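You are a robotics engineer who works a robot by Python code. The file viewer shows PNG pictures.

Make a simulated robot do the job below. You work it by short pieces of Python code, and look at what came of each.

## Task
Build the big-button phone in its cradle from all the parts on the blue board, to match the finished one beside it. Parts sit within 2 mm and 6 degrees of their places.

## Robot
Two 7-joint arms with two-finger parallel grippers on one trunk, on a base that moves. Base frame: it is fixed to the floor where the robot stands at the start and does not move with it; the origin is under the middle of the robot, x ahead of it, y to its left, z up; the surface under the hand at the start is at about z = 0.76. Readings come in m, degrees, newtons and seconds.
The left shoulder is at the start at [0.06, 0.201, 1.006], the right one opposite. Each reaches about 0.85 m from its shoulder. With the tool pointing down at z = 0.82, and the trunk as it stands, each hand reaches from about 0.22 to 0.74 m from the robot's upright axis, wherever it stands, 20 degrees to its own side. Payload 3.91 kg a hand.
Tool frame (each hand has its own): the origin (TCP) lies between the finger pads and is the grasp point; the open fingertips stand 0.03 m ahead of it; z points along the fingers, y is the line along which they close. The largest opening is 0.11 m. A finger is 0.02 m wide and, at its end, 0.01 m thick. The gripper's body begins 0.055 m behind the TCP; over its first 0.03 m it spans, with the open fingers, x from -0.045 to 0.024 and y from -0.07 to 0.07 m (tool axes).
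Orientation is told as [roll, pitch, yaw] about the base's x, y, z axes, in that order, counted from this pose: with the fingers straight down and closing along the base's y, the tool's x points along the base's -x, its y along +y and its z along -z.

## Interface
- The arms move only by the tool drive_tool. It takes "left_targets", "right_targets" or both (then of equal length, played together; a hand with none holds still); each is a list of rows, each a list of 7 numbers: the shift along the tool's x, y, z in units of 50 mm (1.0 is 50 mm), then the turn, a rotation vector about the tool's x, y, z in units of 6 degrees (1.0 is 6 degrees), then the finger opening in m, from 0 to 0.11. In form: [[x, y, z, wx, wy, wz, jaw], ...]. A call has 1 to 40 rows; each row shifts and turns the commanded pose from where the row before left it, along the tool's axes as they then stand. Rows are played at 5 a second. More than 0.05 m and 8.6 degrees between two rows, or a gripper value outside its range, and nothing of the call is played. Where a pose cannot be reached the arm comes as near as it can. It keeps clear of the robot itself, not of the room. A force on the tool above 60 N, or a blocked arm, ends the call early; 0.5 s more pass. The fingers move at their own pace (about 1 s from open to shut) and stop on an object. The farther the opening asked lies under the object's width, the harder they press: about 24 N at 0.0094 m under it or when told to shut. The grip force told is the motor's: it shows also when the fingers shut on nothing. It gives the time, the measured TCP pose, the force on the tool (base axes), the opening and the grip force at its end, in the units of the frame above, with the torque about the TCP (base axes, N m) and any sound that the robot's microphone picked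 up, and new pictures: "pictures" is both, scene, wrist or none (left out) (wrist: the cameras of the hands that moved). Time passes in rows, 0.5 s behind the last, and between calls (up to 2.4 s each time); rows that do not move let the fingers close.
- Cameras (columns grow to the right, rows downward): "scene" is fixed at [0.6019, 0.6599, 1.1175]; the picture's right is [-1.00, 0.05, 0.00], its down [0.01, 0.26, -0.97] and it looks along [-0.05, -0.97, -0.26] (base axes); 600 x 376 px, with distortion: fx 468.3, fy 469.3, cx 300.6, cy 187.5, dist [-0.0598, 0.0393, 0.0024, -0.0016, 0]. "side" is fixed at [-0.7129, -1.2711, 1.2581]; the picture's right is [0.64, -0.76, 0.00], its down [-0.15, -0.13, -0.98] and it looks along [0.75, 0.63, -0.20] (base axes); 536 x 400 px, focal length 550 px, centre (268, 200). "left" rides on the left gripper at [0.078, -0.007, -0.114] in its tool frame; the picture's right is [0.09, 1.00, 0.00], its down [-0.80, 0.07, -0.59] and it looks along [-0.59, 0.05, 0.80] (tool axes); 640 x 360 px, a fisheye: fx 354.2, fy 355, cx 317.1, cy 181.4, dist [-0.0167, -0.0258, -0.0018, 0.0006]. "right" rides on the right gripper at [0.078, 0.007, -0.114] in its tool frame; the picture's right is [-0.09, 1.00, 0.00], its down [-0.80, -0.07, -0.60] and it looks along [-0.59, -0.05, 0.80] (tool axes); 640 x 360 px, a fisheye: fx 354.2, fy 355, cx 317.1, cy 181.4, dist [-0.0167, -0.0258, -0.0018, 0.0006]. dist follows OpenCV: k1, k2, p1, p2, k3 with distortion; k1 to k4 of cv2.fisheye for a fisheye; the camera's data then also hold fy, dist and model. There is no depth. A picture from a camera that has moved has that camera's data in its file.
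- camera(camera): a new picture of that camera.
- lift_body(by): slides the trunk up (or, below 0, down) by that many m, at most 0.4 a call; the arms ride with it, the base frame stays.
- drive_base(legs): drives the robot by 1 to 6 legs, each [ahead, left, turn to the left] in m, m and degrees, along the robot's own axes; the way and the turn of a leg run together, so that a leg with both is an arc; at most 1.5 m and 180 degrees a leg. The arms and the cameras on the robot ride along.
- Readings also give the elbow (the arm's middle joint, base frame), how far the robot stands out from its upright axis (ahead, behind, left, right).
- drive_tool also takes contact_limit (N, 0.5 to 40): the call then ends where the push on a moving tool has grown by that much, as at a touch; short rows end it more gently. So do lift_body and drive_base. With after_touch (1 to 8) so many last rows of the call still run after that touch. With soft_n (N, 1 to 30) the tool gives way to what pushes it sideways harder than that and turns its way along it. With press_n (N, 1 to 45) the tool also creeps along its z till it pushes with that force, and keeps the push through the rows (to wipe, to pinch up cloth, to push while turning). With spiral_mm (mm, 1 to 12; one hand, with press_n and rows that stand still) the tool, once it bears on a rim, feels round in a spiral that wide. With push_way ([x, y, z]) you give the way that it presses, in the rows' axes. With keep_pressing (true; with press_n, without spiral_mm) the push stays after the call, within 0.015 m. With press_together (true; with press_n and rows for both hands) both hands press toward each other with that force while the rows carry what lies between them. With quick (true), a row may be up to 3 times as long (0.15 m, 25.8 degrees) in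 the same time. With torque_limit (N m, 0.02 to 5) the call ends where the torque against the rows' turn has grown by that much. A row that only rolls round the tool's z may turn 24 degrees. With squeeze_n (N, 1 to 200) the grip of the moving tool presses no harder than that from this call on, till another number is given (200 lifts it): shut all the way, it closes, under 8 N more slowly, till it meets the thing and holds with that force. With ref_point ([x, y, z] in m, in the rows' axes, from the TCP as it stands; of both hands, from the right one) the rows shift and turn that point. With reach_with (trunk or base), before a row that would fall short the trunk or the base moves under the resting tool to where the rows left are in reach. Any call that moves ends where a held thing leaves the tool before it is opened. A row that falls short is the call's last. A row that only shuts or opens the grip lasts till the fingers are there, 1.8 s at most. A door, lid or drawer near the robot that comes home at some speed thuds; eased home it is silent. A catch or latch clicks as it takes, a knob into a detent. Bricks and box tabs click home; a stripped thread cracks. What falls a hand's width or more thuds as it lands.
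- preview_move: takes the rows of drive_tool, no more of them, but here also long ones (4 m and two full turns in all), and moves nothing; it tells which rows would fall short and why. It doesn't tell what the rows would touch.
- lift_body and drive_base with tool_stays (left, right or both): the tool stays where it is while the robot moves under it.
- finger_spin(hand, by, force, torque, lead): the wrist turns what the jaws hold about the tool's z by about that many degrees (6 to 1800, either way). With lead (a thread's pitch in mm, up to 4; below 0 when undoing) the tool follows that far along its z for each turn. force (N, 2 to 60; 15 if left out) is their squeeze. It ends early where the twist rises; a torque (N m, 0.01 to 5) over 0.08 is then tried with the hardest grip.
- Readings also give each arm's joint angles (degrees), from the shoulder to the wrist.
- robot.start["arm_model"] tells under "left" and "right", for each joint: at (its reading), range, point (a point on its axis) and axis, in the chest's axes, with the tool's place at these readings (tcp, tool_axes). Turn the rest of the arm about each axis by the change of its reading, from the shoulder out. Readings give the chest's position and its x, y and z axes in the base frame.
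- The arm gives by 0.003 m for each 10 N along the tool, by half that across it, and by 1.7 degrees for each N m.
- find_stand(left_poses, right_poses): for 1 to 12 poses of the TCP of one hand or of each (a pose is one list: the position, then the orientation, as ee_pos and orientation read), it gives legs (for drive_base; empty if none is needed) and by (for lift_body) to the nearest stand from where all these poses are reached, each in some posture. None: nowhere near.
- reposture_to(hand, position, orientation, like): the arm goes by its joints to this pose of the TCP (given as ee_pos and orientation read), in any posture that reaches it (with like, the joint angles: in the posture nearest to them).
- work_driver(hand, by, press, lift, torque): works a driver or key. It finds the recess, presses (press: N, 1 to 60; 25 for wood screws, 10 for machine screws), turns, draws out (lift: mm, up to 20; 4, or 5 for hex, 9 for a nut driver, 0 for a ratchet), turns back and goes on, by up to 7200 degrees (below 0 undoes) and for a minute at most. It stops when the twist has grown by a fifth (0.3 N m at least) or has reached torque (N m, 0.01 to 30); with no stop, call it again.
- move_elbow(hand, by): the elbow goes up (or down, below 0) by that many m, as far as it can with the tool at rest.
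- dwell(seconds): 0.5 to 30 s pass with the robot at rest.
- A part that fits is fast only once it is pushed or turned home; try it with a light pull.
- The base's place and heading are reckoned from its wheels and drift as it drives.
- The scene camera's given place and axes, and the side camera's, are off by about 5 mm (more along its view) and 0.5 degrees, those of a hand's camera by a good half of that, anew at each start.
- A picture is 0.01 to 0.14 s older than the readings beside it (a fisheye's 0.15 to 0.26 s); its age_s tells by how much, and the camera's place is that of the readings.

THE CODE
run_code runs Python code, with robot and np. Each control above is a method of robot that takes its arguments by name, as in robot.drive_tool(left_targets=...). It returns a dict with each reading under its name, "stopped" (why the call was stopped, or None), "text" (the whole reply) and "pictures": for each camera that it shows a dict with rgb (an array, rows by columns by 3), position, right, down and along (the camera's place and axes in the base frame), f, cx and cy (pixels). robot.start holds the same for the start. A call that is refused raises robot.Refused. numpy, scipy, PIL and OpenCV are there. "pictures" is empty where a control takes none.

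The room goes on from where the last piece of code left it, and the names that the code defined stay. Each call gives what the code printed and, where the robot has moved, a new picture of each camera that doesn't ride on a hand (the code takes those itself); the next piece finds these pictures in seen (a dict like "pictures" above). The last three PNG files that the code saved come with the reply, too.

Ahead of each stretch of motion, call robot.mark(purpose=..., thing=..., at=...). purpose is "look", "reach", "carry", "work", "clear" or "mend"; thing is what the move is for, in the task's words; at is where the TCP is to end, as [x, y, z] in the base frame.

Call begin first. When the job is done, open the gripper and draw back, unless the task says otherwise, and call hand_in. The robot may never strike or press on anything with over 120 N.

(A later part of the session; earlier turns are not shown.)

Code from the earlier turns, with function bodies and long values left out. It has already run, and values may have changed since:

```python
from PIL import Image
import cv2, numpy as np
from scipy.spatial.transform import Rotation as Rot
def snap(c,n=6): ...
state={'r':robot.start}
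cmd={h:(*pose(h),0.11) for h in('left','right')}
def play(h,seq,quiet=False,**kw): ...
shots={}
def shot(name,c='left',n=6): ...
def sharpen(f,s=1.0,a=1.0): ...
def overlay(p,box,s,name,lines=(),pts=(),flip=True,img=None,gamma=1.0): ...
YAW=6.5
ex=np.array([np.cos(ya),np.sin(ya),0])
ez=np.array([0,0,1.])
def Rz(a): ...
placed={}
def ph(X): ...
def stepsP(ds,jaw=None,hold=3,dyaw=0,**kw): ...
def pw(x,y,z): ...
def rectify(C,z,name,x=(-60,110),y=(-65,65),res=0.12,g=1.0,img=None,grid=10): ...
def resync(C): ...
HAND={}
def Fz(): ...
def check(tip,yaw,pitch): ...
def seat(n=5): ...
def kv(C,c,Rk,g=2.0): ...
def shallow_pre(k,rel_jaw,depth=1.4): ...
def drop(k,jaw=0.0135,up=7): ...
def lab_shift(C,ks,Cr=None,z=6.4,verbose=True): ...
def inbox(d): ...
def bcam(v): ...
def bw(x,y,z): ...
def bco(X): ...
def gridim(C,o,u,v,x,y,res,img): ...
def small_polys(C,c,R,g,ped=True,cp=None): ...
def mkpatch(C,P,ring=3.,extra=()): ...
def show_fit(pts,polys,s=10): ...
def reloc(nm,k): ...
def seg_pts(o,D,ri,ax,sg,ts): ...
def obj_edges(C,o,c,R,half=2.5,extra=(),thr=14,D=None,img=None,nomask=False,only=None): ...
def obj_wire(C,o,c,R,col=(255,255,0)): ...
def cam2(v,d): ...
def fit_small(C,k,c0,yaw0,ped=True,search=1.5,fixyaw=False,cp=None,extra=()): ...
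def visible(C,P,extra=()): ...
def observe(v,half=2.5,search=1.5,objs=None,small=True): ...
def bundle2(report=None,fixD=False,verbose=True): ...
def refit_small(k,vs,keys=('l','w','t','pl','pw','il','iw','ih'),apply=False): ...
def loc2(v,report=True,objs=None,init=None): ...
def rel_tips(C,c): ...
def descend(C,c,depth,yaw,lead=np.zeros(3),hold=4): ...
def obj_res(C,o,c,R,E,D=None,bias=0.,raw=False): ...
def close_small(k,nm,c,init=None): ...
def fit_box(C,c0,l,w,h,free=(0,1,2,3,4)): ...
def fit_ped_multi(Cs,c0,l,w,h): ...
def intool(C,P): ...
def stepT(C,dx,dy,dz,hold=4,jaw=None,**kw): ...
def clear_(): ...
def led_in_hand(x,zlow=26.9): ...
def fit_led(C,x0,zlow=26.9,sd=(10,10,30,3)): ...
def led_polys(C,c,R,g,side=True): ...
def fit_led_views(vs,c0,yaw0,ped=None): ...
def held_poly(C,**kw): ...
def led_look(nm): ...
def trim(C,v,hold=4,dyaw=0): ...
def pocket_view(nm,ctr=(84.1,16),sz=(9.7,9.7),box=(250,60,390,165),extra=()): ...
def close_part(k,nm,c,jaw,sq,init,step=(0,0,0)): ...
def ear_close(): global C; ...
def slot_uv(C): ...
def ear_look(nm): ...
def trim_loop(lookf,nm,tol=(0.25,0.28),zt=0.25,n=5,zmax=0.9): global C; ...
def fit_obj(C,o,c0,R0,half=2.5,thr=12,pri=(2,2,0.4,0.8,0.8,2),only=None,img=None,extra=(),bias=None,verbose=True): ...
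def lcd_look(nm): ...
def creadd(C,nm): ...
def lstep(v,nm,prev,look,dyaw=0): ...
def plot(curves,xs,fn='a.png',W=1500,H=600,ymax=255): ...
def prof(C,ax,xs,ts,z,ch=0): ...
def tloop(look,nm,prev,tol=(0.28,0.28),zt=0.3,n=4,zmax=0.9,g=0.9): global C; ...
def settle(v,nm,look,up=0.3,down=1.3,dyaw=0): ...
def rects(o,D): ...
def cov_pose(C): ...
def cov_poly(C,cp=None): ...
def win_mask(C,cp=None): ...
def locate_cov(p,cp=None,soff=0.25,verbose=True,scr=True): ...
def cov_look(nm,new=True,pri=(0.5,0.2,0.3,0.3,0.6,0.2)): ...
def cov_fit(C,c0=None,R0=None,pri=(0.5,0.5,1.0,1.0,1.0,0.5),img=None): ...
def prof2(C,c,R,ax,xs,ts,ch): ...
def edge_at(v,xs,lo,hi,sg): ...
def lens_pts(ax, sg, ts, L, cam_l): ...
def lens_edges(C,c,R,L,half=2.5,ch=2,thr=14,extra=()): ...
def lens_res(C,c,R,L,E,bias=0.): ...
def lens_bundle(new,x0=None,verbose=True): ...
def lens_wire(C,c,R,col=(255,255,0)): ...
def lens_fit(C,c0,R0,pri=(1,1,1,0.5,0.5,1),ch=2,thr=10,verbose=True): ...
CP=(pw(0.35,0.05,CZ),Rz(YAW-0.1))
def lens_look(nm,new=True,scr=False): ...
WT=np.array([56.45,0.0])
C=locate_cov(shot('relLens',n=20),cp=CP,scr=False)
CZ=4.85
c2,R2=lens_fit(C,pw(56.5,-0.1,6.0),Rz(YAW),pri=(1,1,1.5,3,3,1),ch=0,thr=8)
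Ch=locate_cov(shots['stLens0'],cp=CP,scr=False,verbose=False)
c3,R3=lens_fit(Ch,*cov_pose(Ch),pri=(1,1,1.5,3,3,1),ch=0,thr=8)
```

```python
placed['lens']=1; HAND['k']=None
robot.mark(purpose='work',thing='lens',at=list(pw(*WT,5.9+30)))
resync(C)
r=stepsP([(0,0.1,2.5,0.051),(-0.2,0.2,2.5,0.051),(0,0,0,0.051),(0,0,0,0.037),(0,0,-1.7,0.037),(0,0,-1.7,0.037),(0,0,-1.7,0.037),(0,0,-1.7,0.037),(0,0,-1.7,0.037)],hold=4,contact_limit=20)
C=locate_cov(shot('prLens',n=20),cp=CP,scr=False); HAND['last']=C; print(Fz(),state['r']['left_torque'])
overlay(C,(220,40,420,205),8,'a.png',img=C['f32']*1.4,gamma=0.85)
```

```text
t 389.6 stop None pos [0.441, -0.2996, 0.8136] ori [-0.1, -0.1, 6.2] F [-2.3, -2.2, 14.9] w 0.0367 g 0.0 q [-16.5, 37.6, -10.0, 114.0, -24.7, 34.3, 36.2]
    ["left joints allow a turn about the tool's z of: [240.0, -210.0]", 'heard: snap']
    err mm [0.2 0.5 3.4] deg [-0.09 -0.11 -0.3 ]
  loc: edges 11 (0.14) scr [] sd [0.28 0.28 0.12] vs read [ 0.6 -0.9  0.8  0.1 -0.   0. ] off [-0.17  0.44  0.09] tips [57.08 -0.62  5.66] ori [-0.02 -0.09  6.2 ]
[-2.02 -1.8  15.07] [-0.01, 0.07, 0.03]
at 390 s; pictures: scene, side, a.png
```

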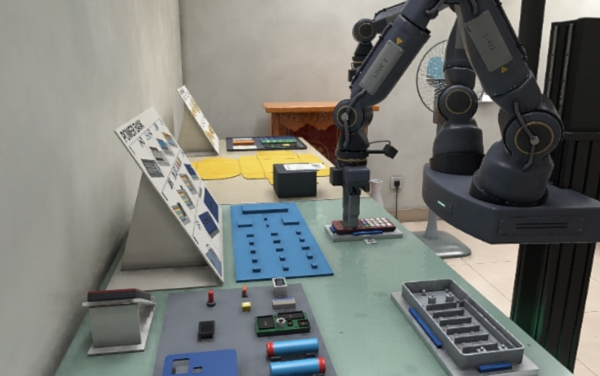

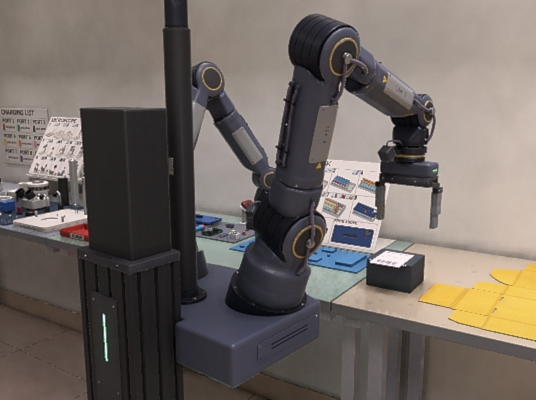

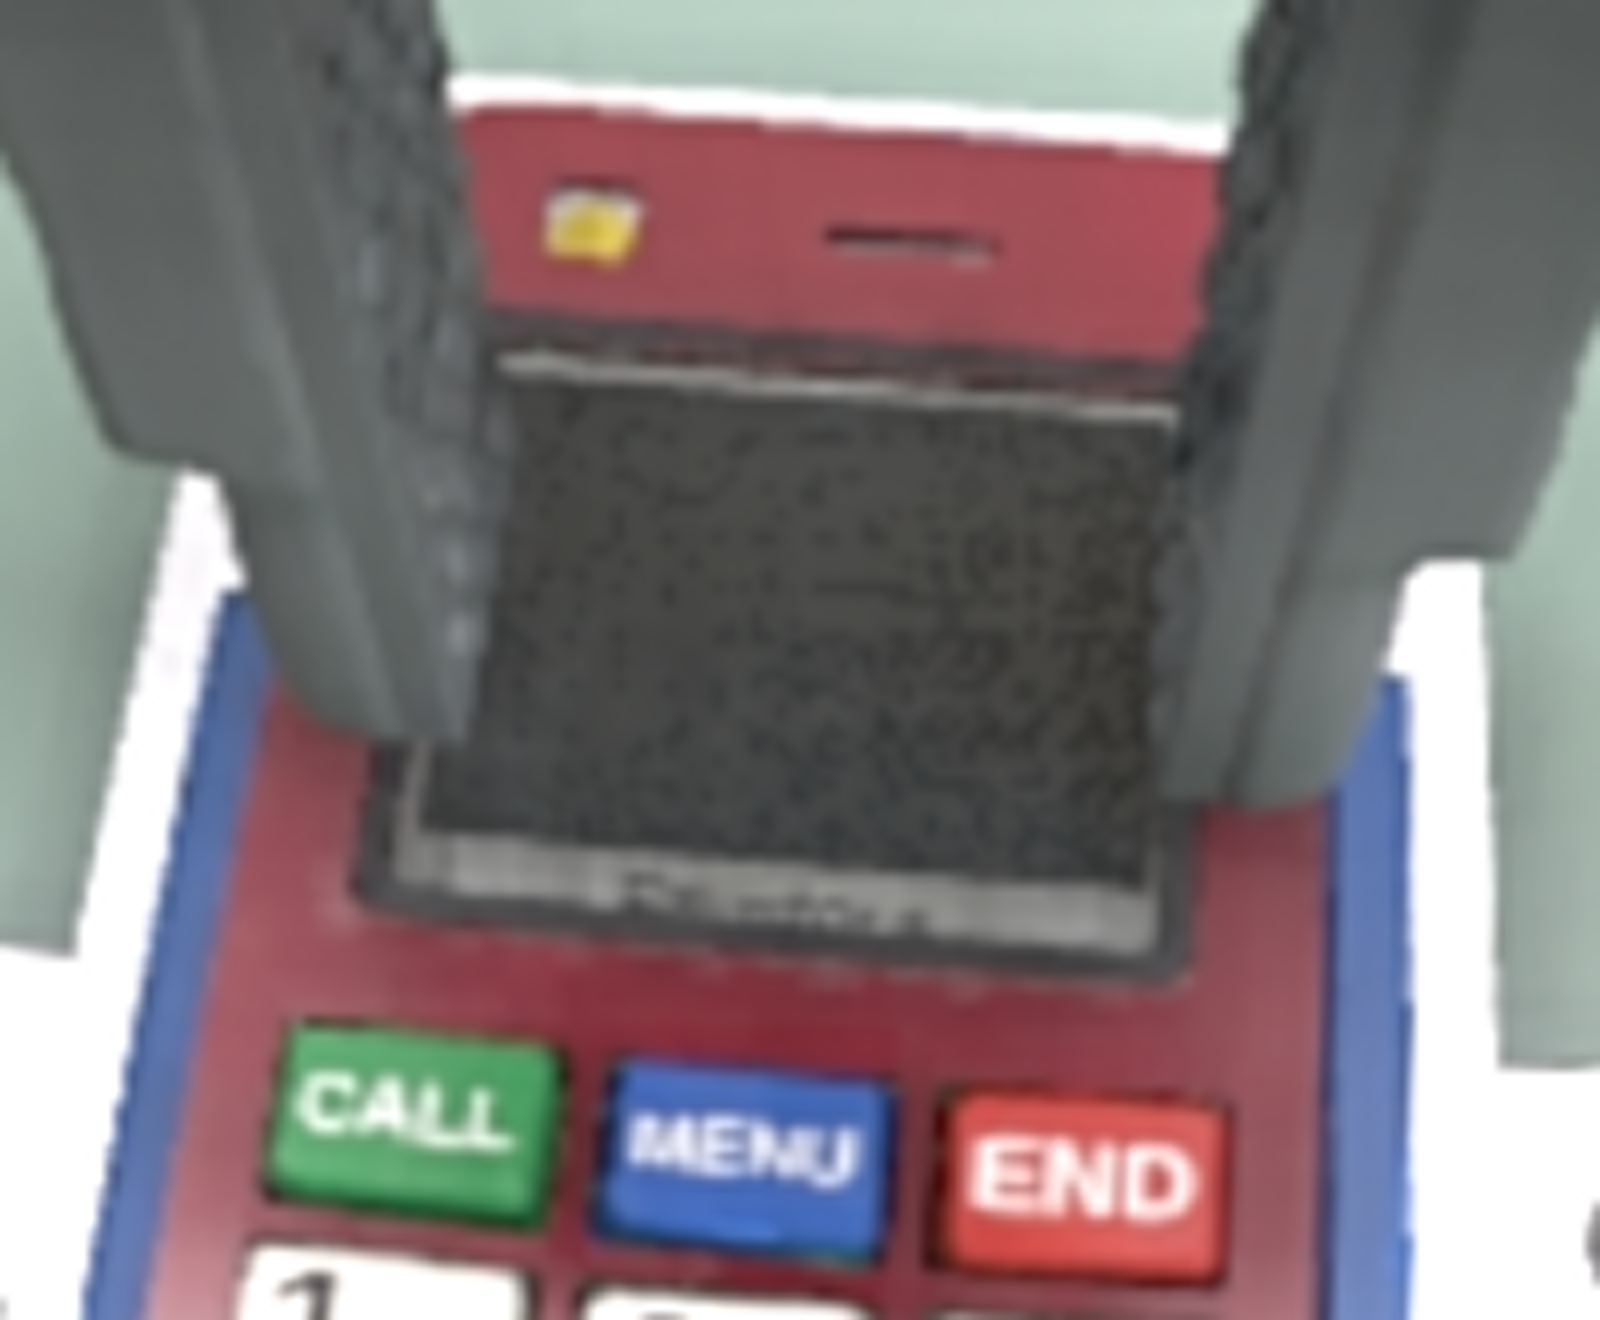

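```python
tipE=pw(-2,0,75); print(check(tipE,YAW,0))
robot.mark(purpose='clear',thing='big-button phone',at=list(tipE+ez*0.03))
resync(C); p,Q,j=cmd['left']; p=p-ez*0.0045; cmd['left']=(p,Q,j)
W=[(p+ez*0.007,Q,0.037),(p+ez*0.02-ex*0.002,Q,0.037),(p+ez*0.04-ex*0.015,Q,0.07),(p+ez*0.06-ex*0.037,Q,0.10),(tipE+ez*0.028+ex*0.005,Q,0.10),(tipE+ez*0.03,Q,0.10)]
play('left',W+[W[-1]]*5)
q=shot('final',n=20)
Image.fromarray(cv2.resize(q['rgb'][::-1,::-1],None,fx=2.5,fy=2.5,interpolation=cv2.INTER_CUBIC)).save('a.png')
Cf=locate_cov(q,cp=CP,scr=False)
im=rectify(Cf,5.5,None,x=(-52,108),y=(-46,46),res=0.115,img=sharpen(Cf['f32'],1,.8),g=1.3)
m=shots['model']; mm=overlay(m,(190,20,390,190),8,None,img=sharpen(m['f32'],1,.8)*1.5,gamma=0.9); mm=np.rot90(mm,-1); mm=cv2.resize(mm,None,fx=0.6,fy=0.6,interpolation=cv2.INTER_AREA)
pad=np.zeros((im.shape[0],mm.shape[1],3),np.uint8); pad[:mm.shape[0]]=mm
Image.fromarray(np.hstack([im,pad])).save('b.png')
```

```text
every row is in reach
t 391.9 stop None pos [0.3828, -0.3056, 0.8828] ori [0.0, 0.0, 6.2] F [0.1, 0.4, -0.2] w 0.1001 g 0.0 q [-23.3, 21.7, -9.0, 123.4, -23.8, 43.0, 40.0]
    ["left joints allow a turn about the tool's z of: [250.0, -220.0]"]
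    err mm [ 0.1  1.1 -1.1] deg [ 0.   0.  -0.3]
  loc: edges 15 (0.05) scr [] sd [0.34 0.37 0.19] vs read [0.7 0.4 0.6 0.1 0.1 0. ] off [-0.18  0.43  0.09] tips [-1.06  1.77 74.72] ori [0.12 0.13 6.23]
at 392 s; pictures: scene, side, a.png, b.png
```

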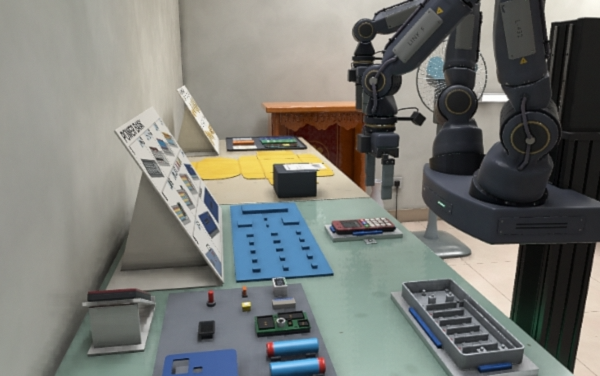

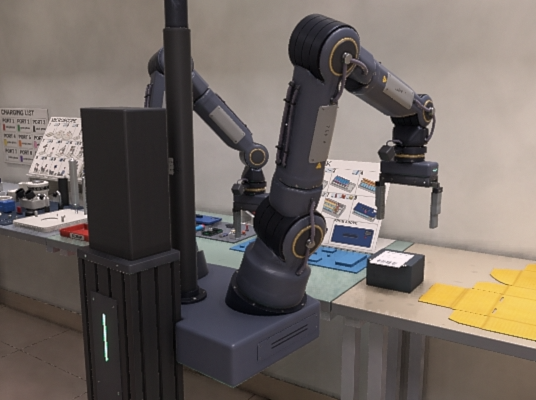

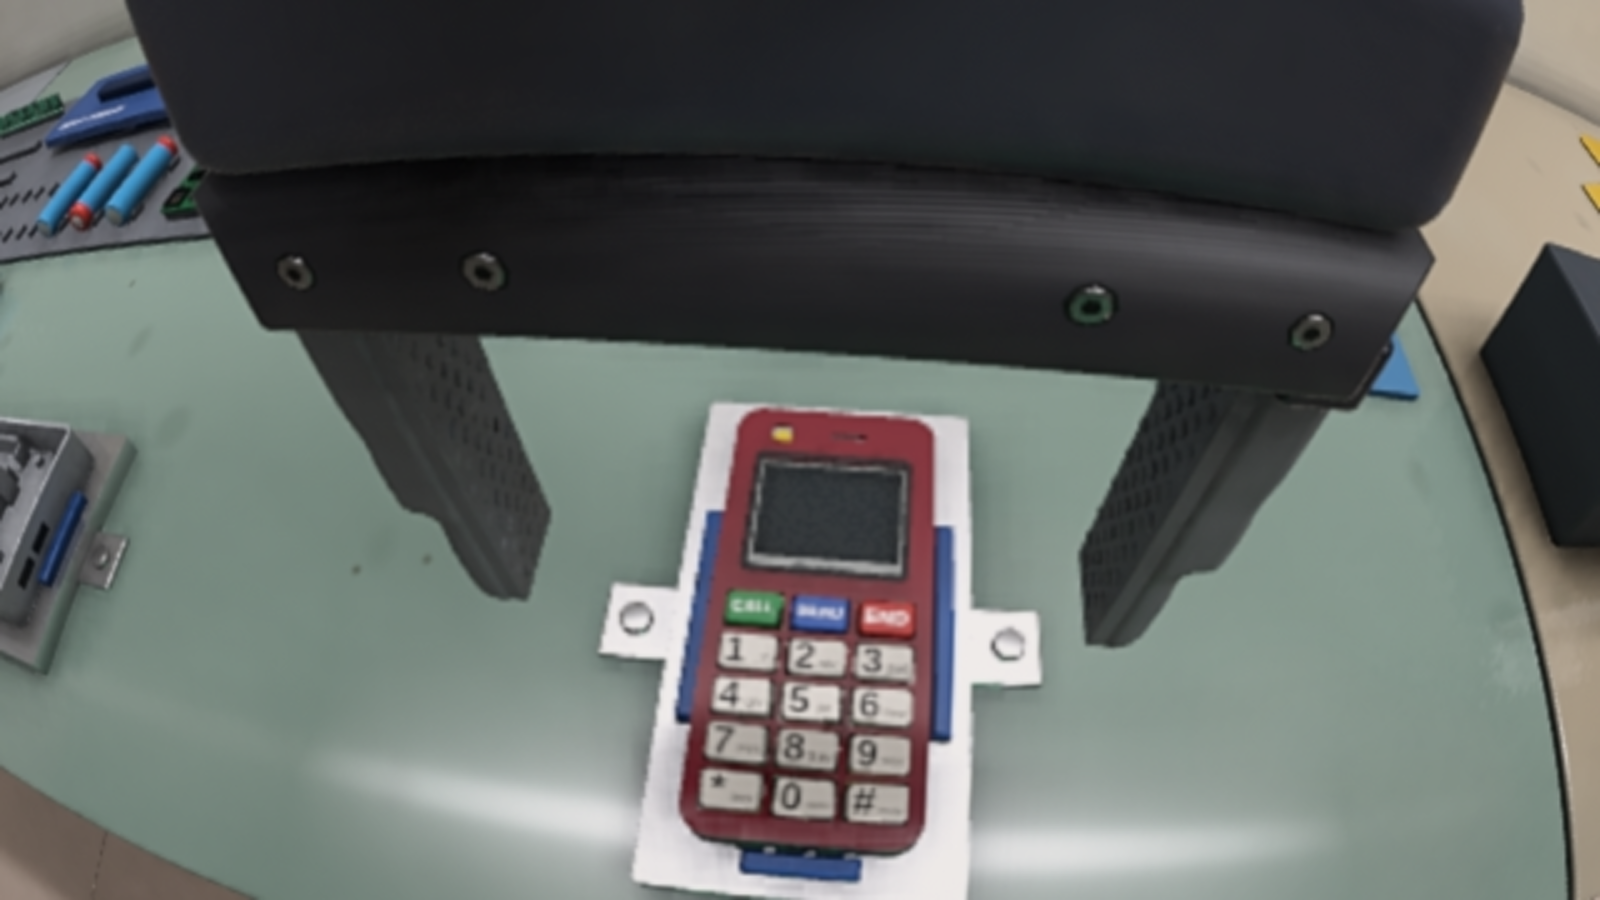

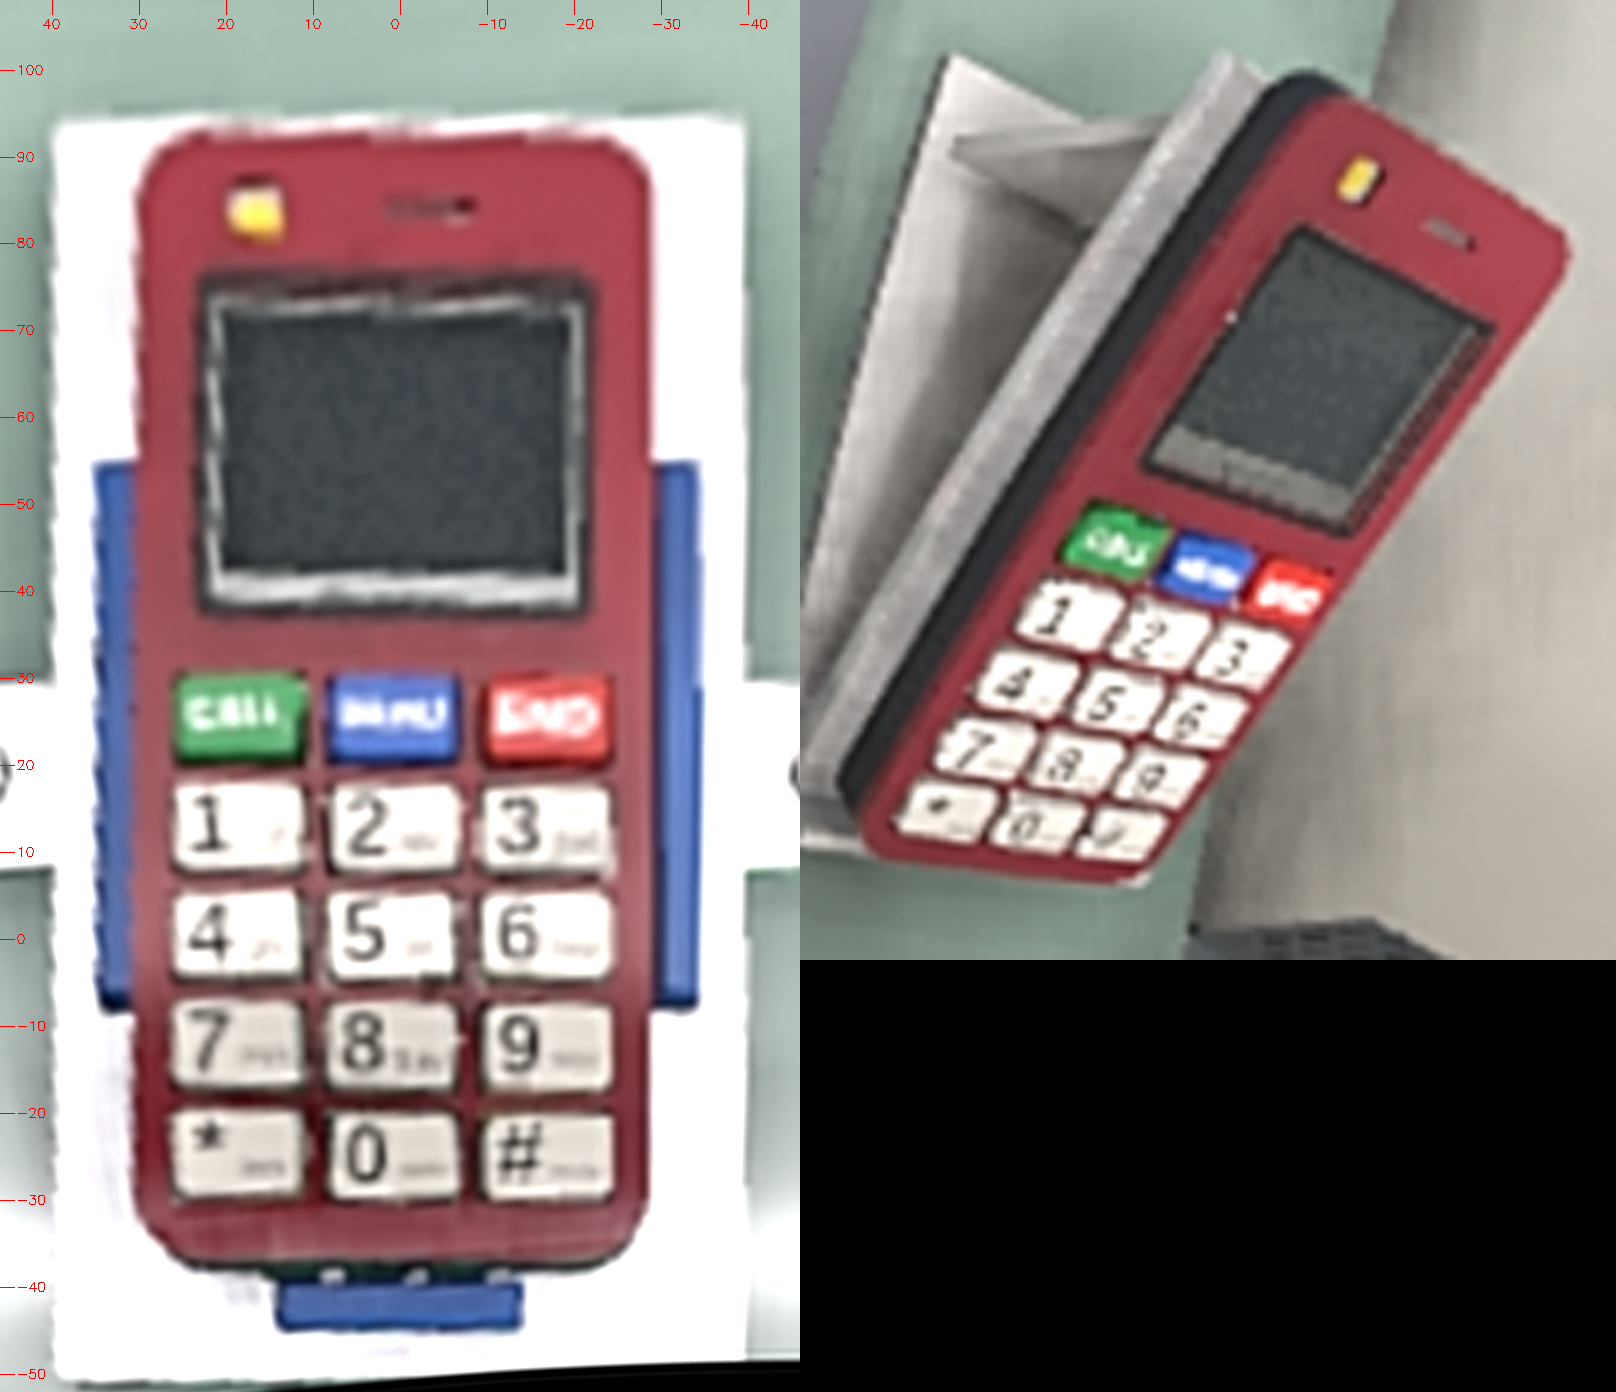

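```python
s=snap('scene',16)
overlay(s,(215,185,415,295),8,'a.png',flip=False,img=sharpen(s['f32'],1,.8)*1.1)
```

```text
at 392 s; pictures: a.png
```

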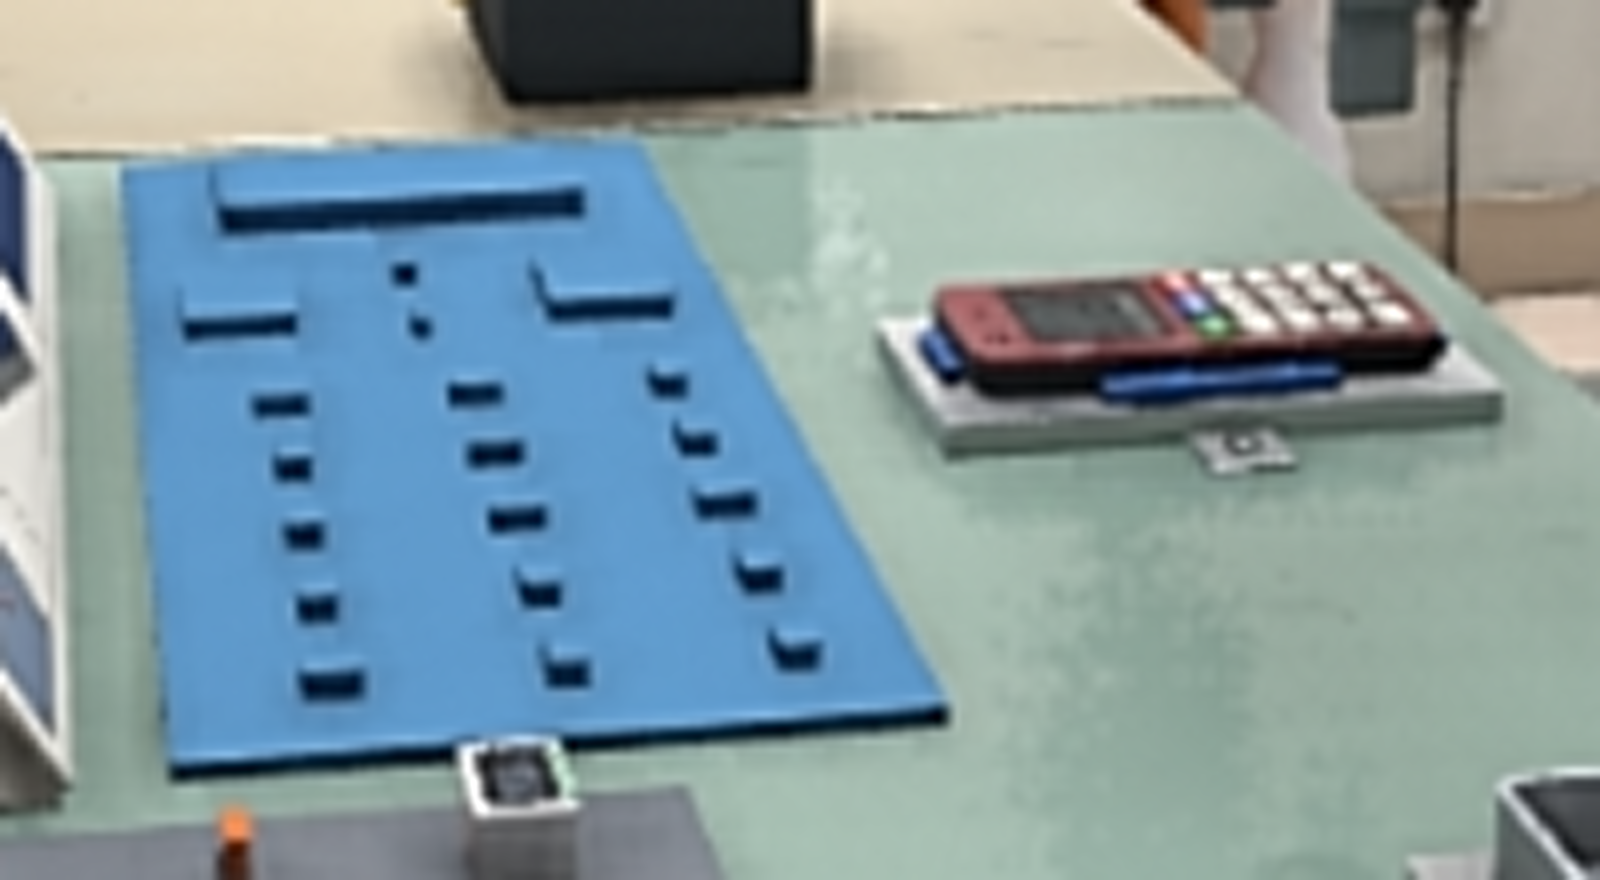

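Request:
hand_in()

```text
Handed in.
```

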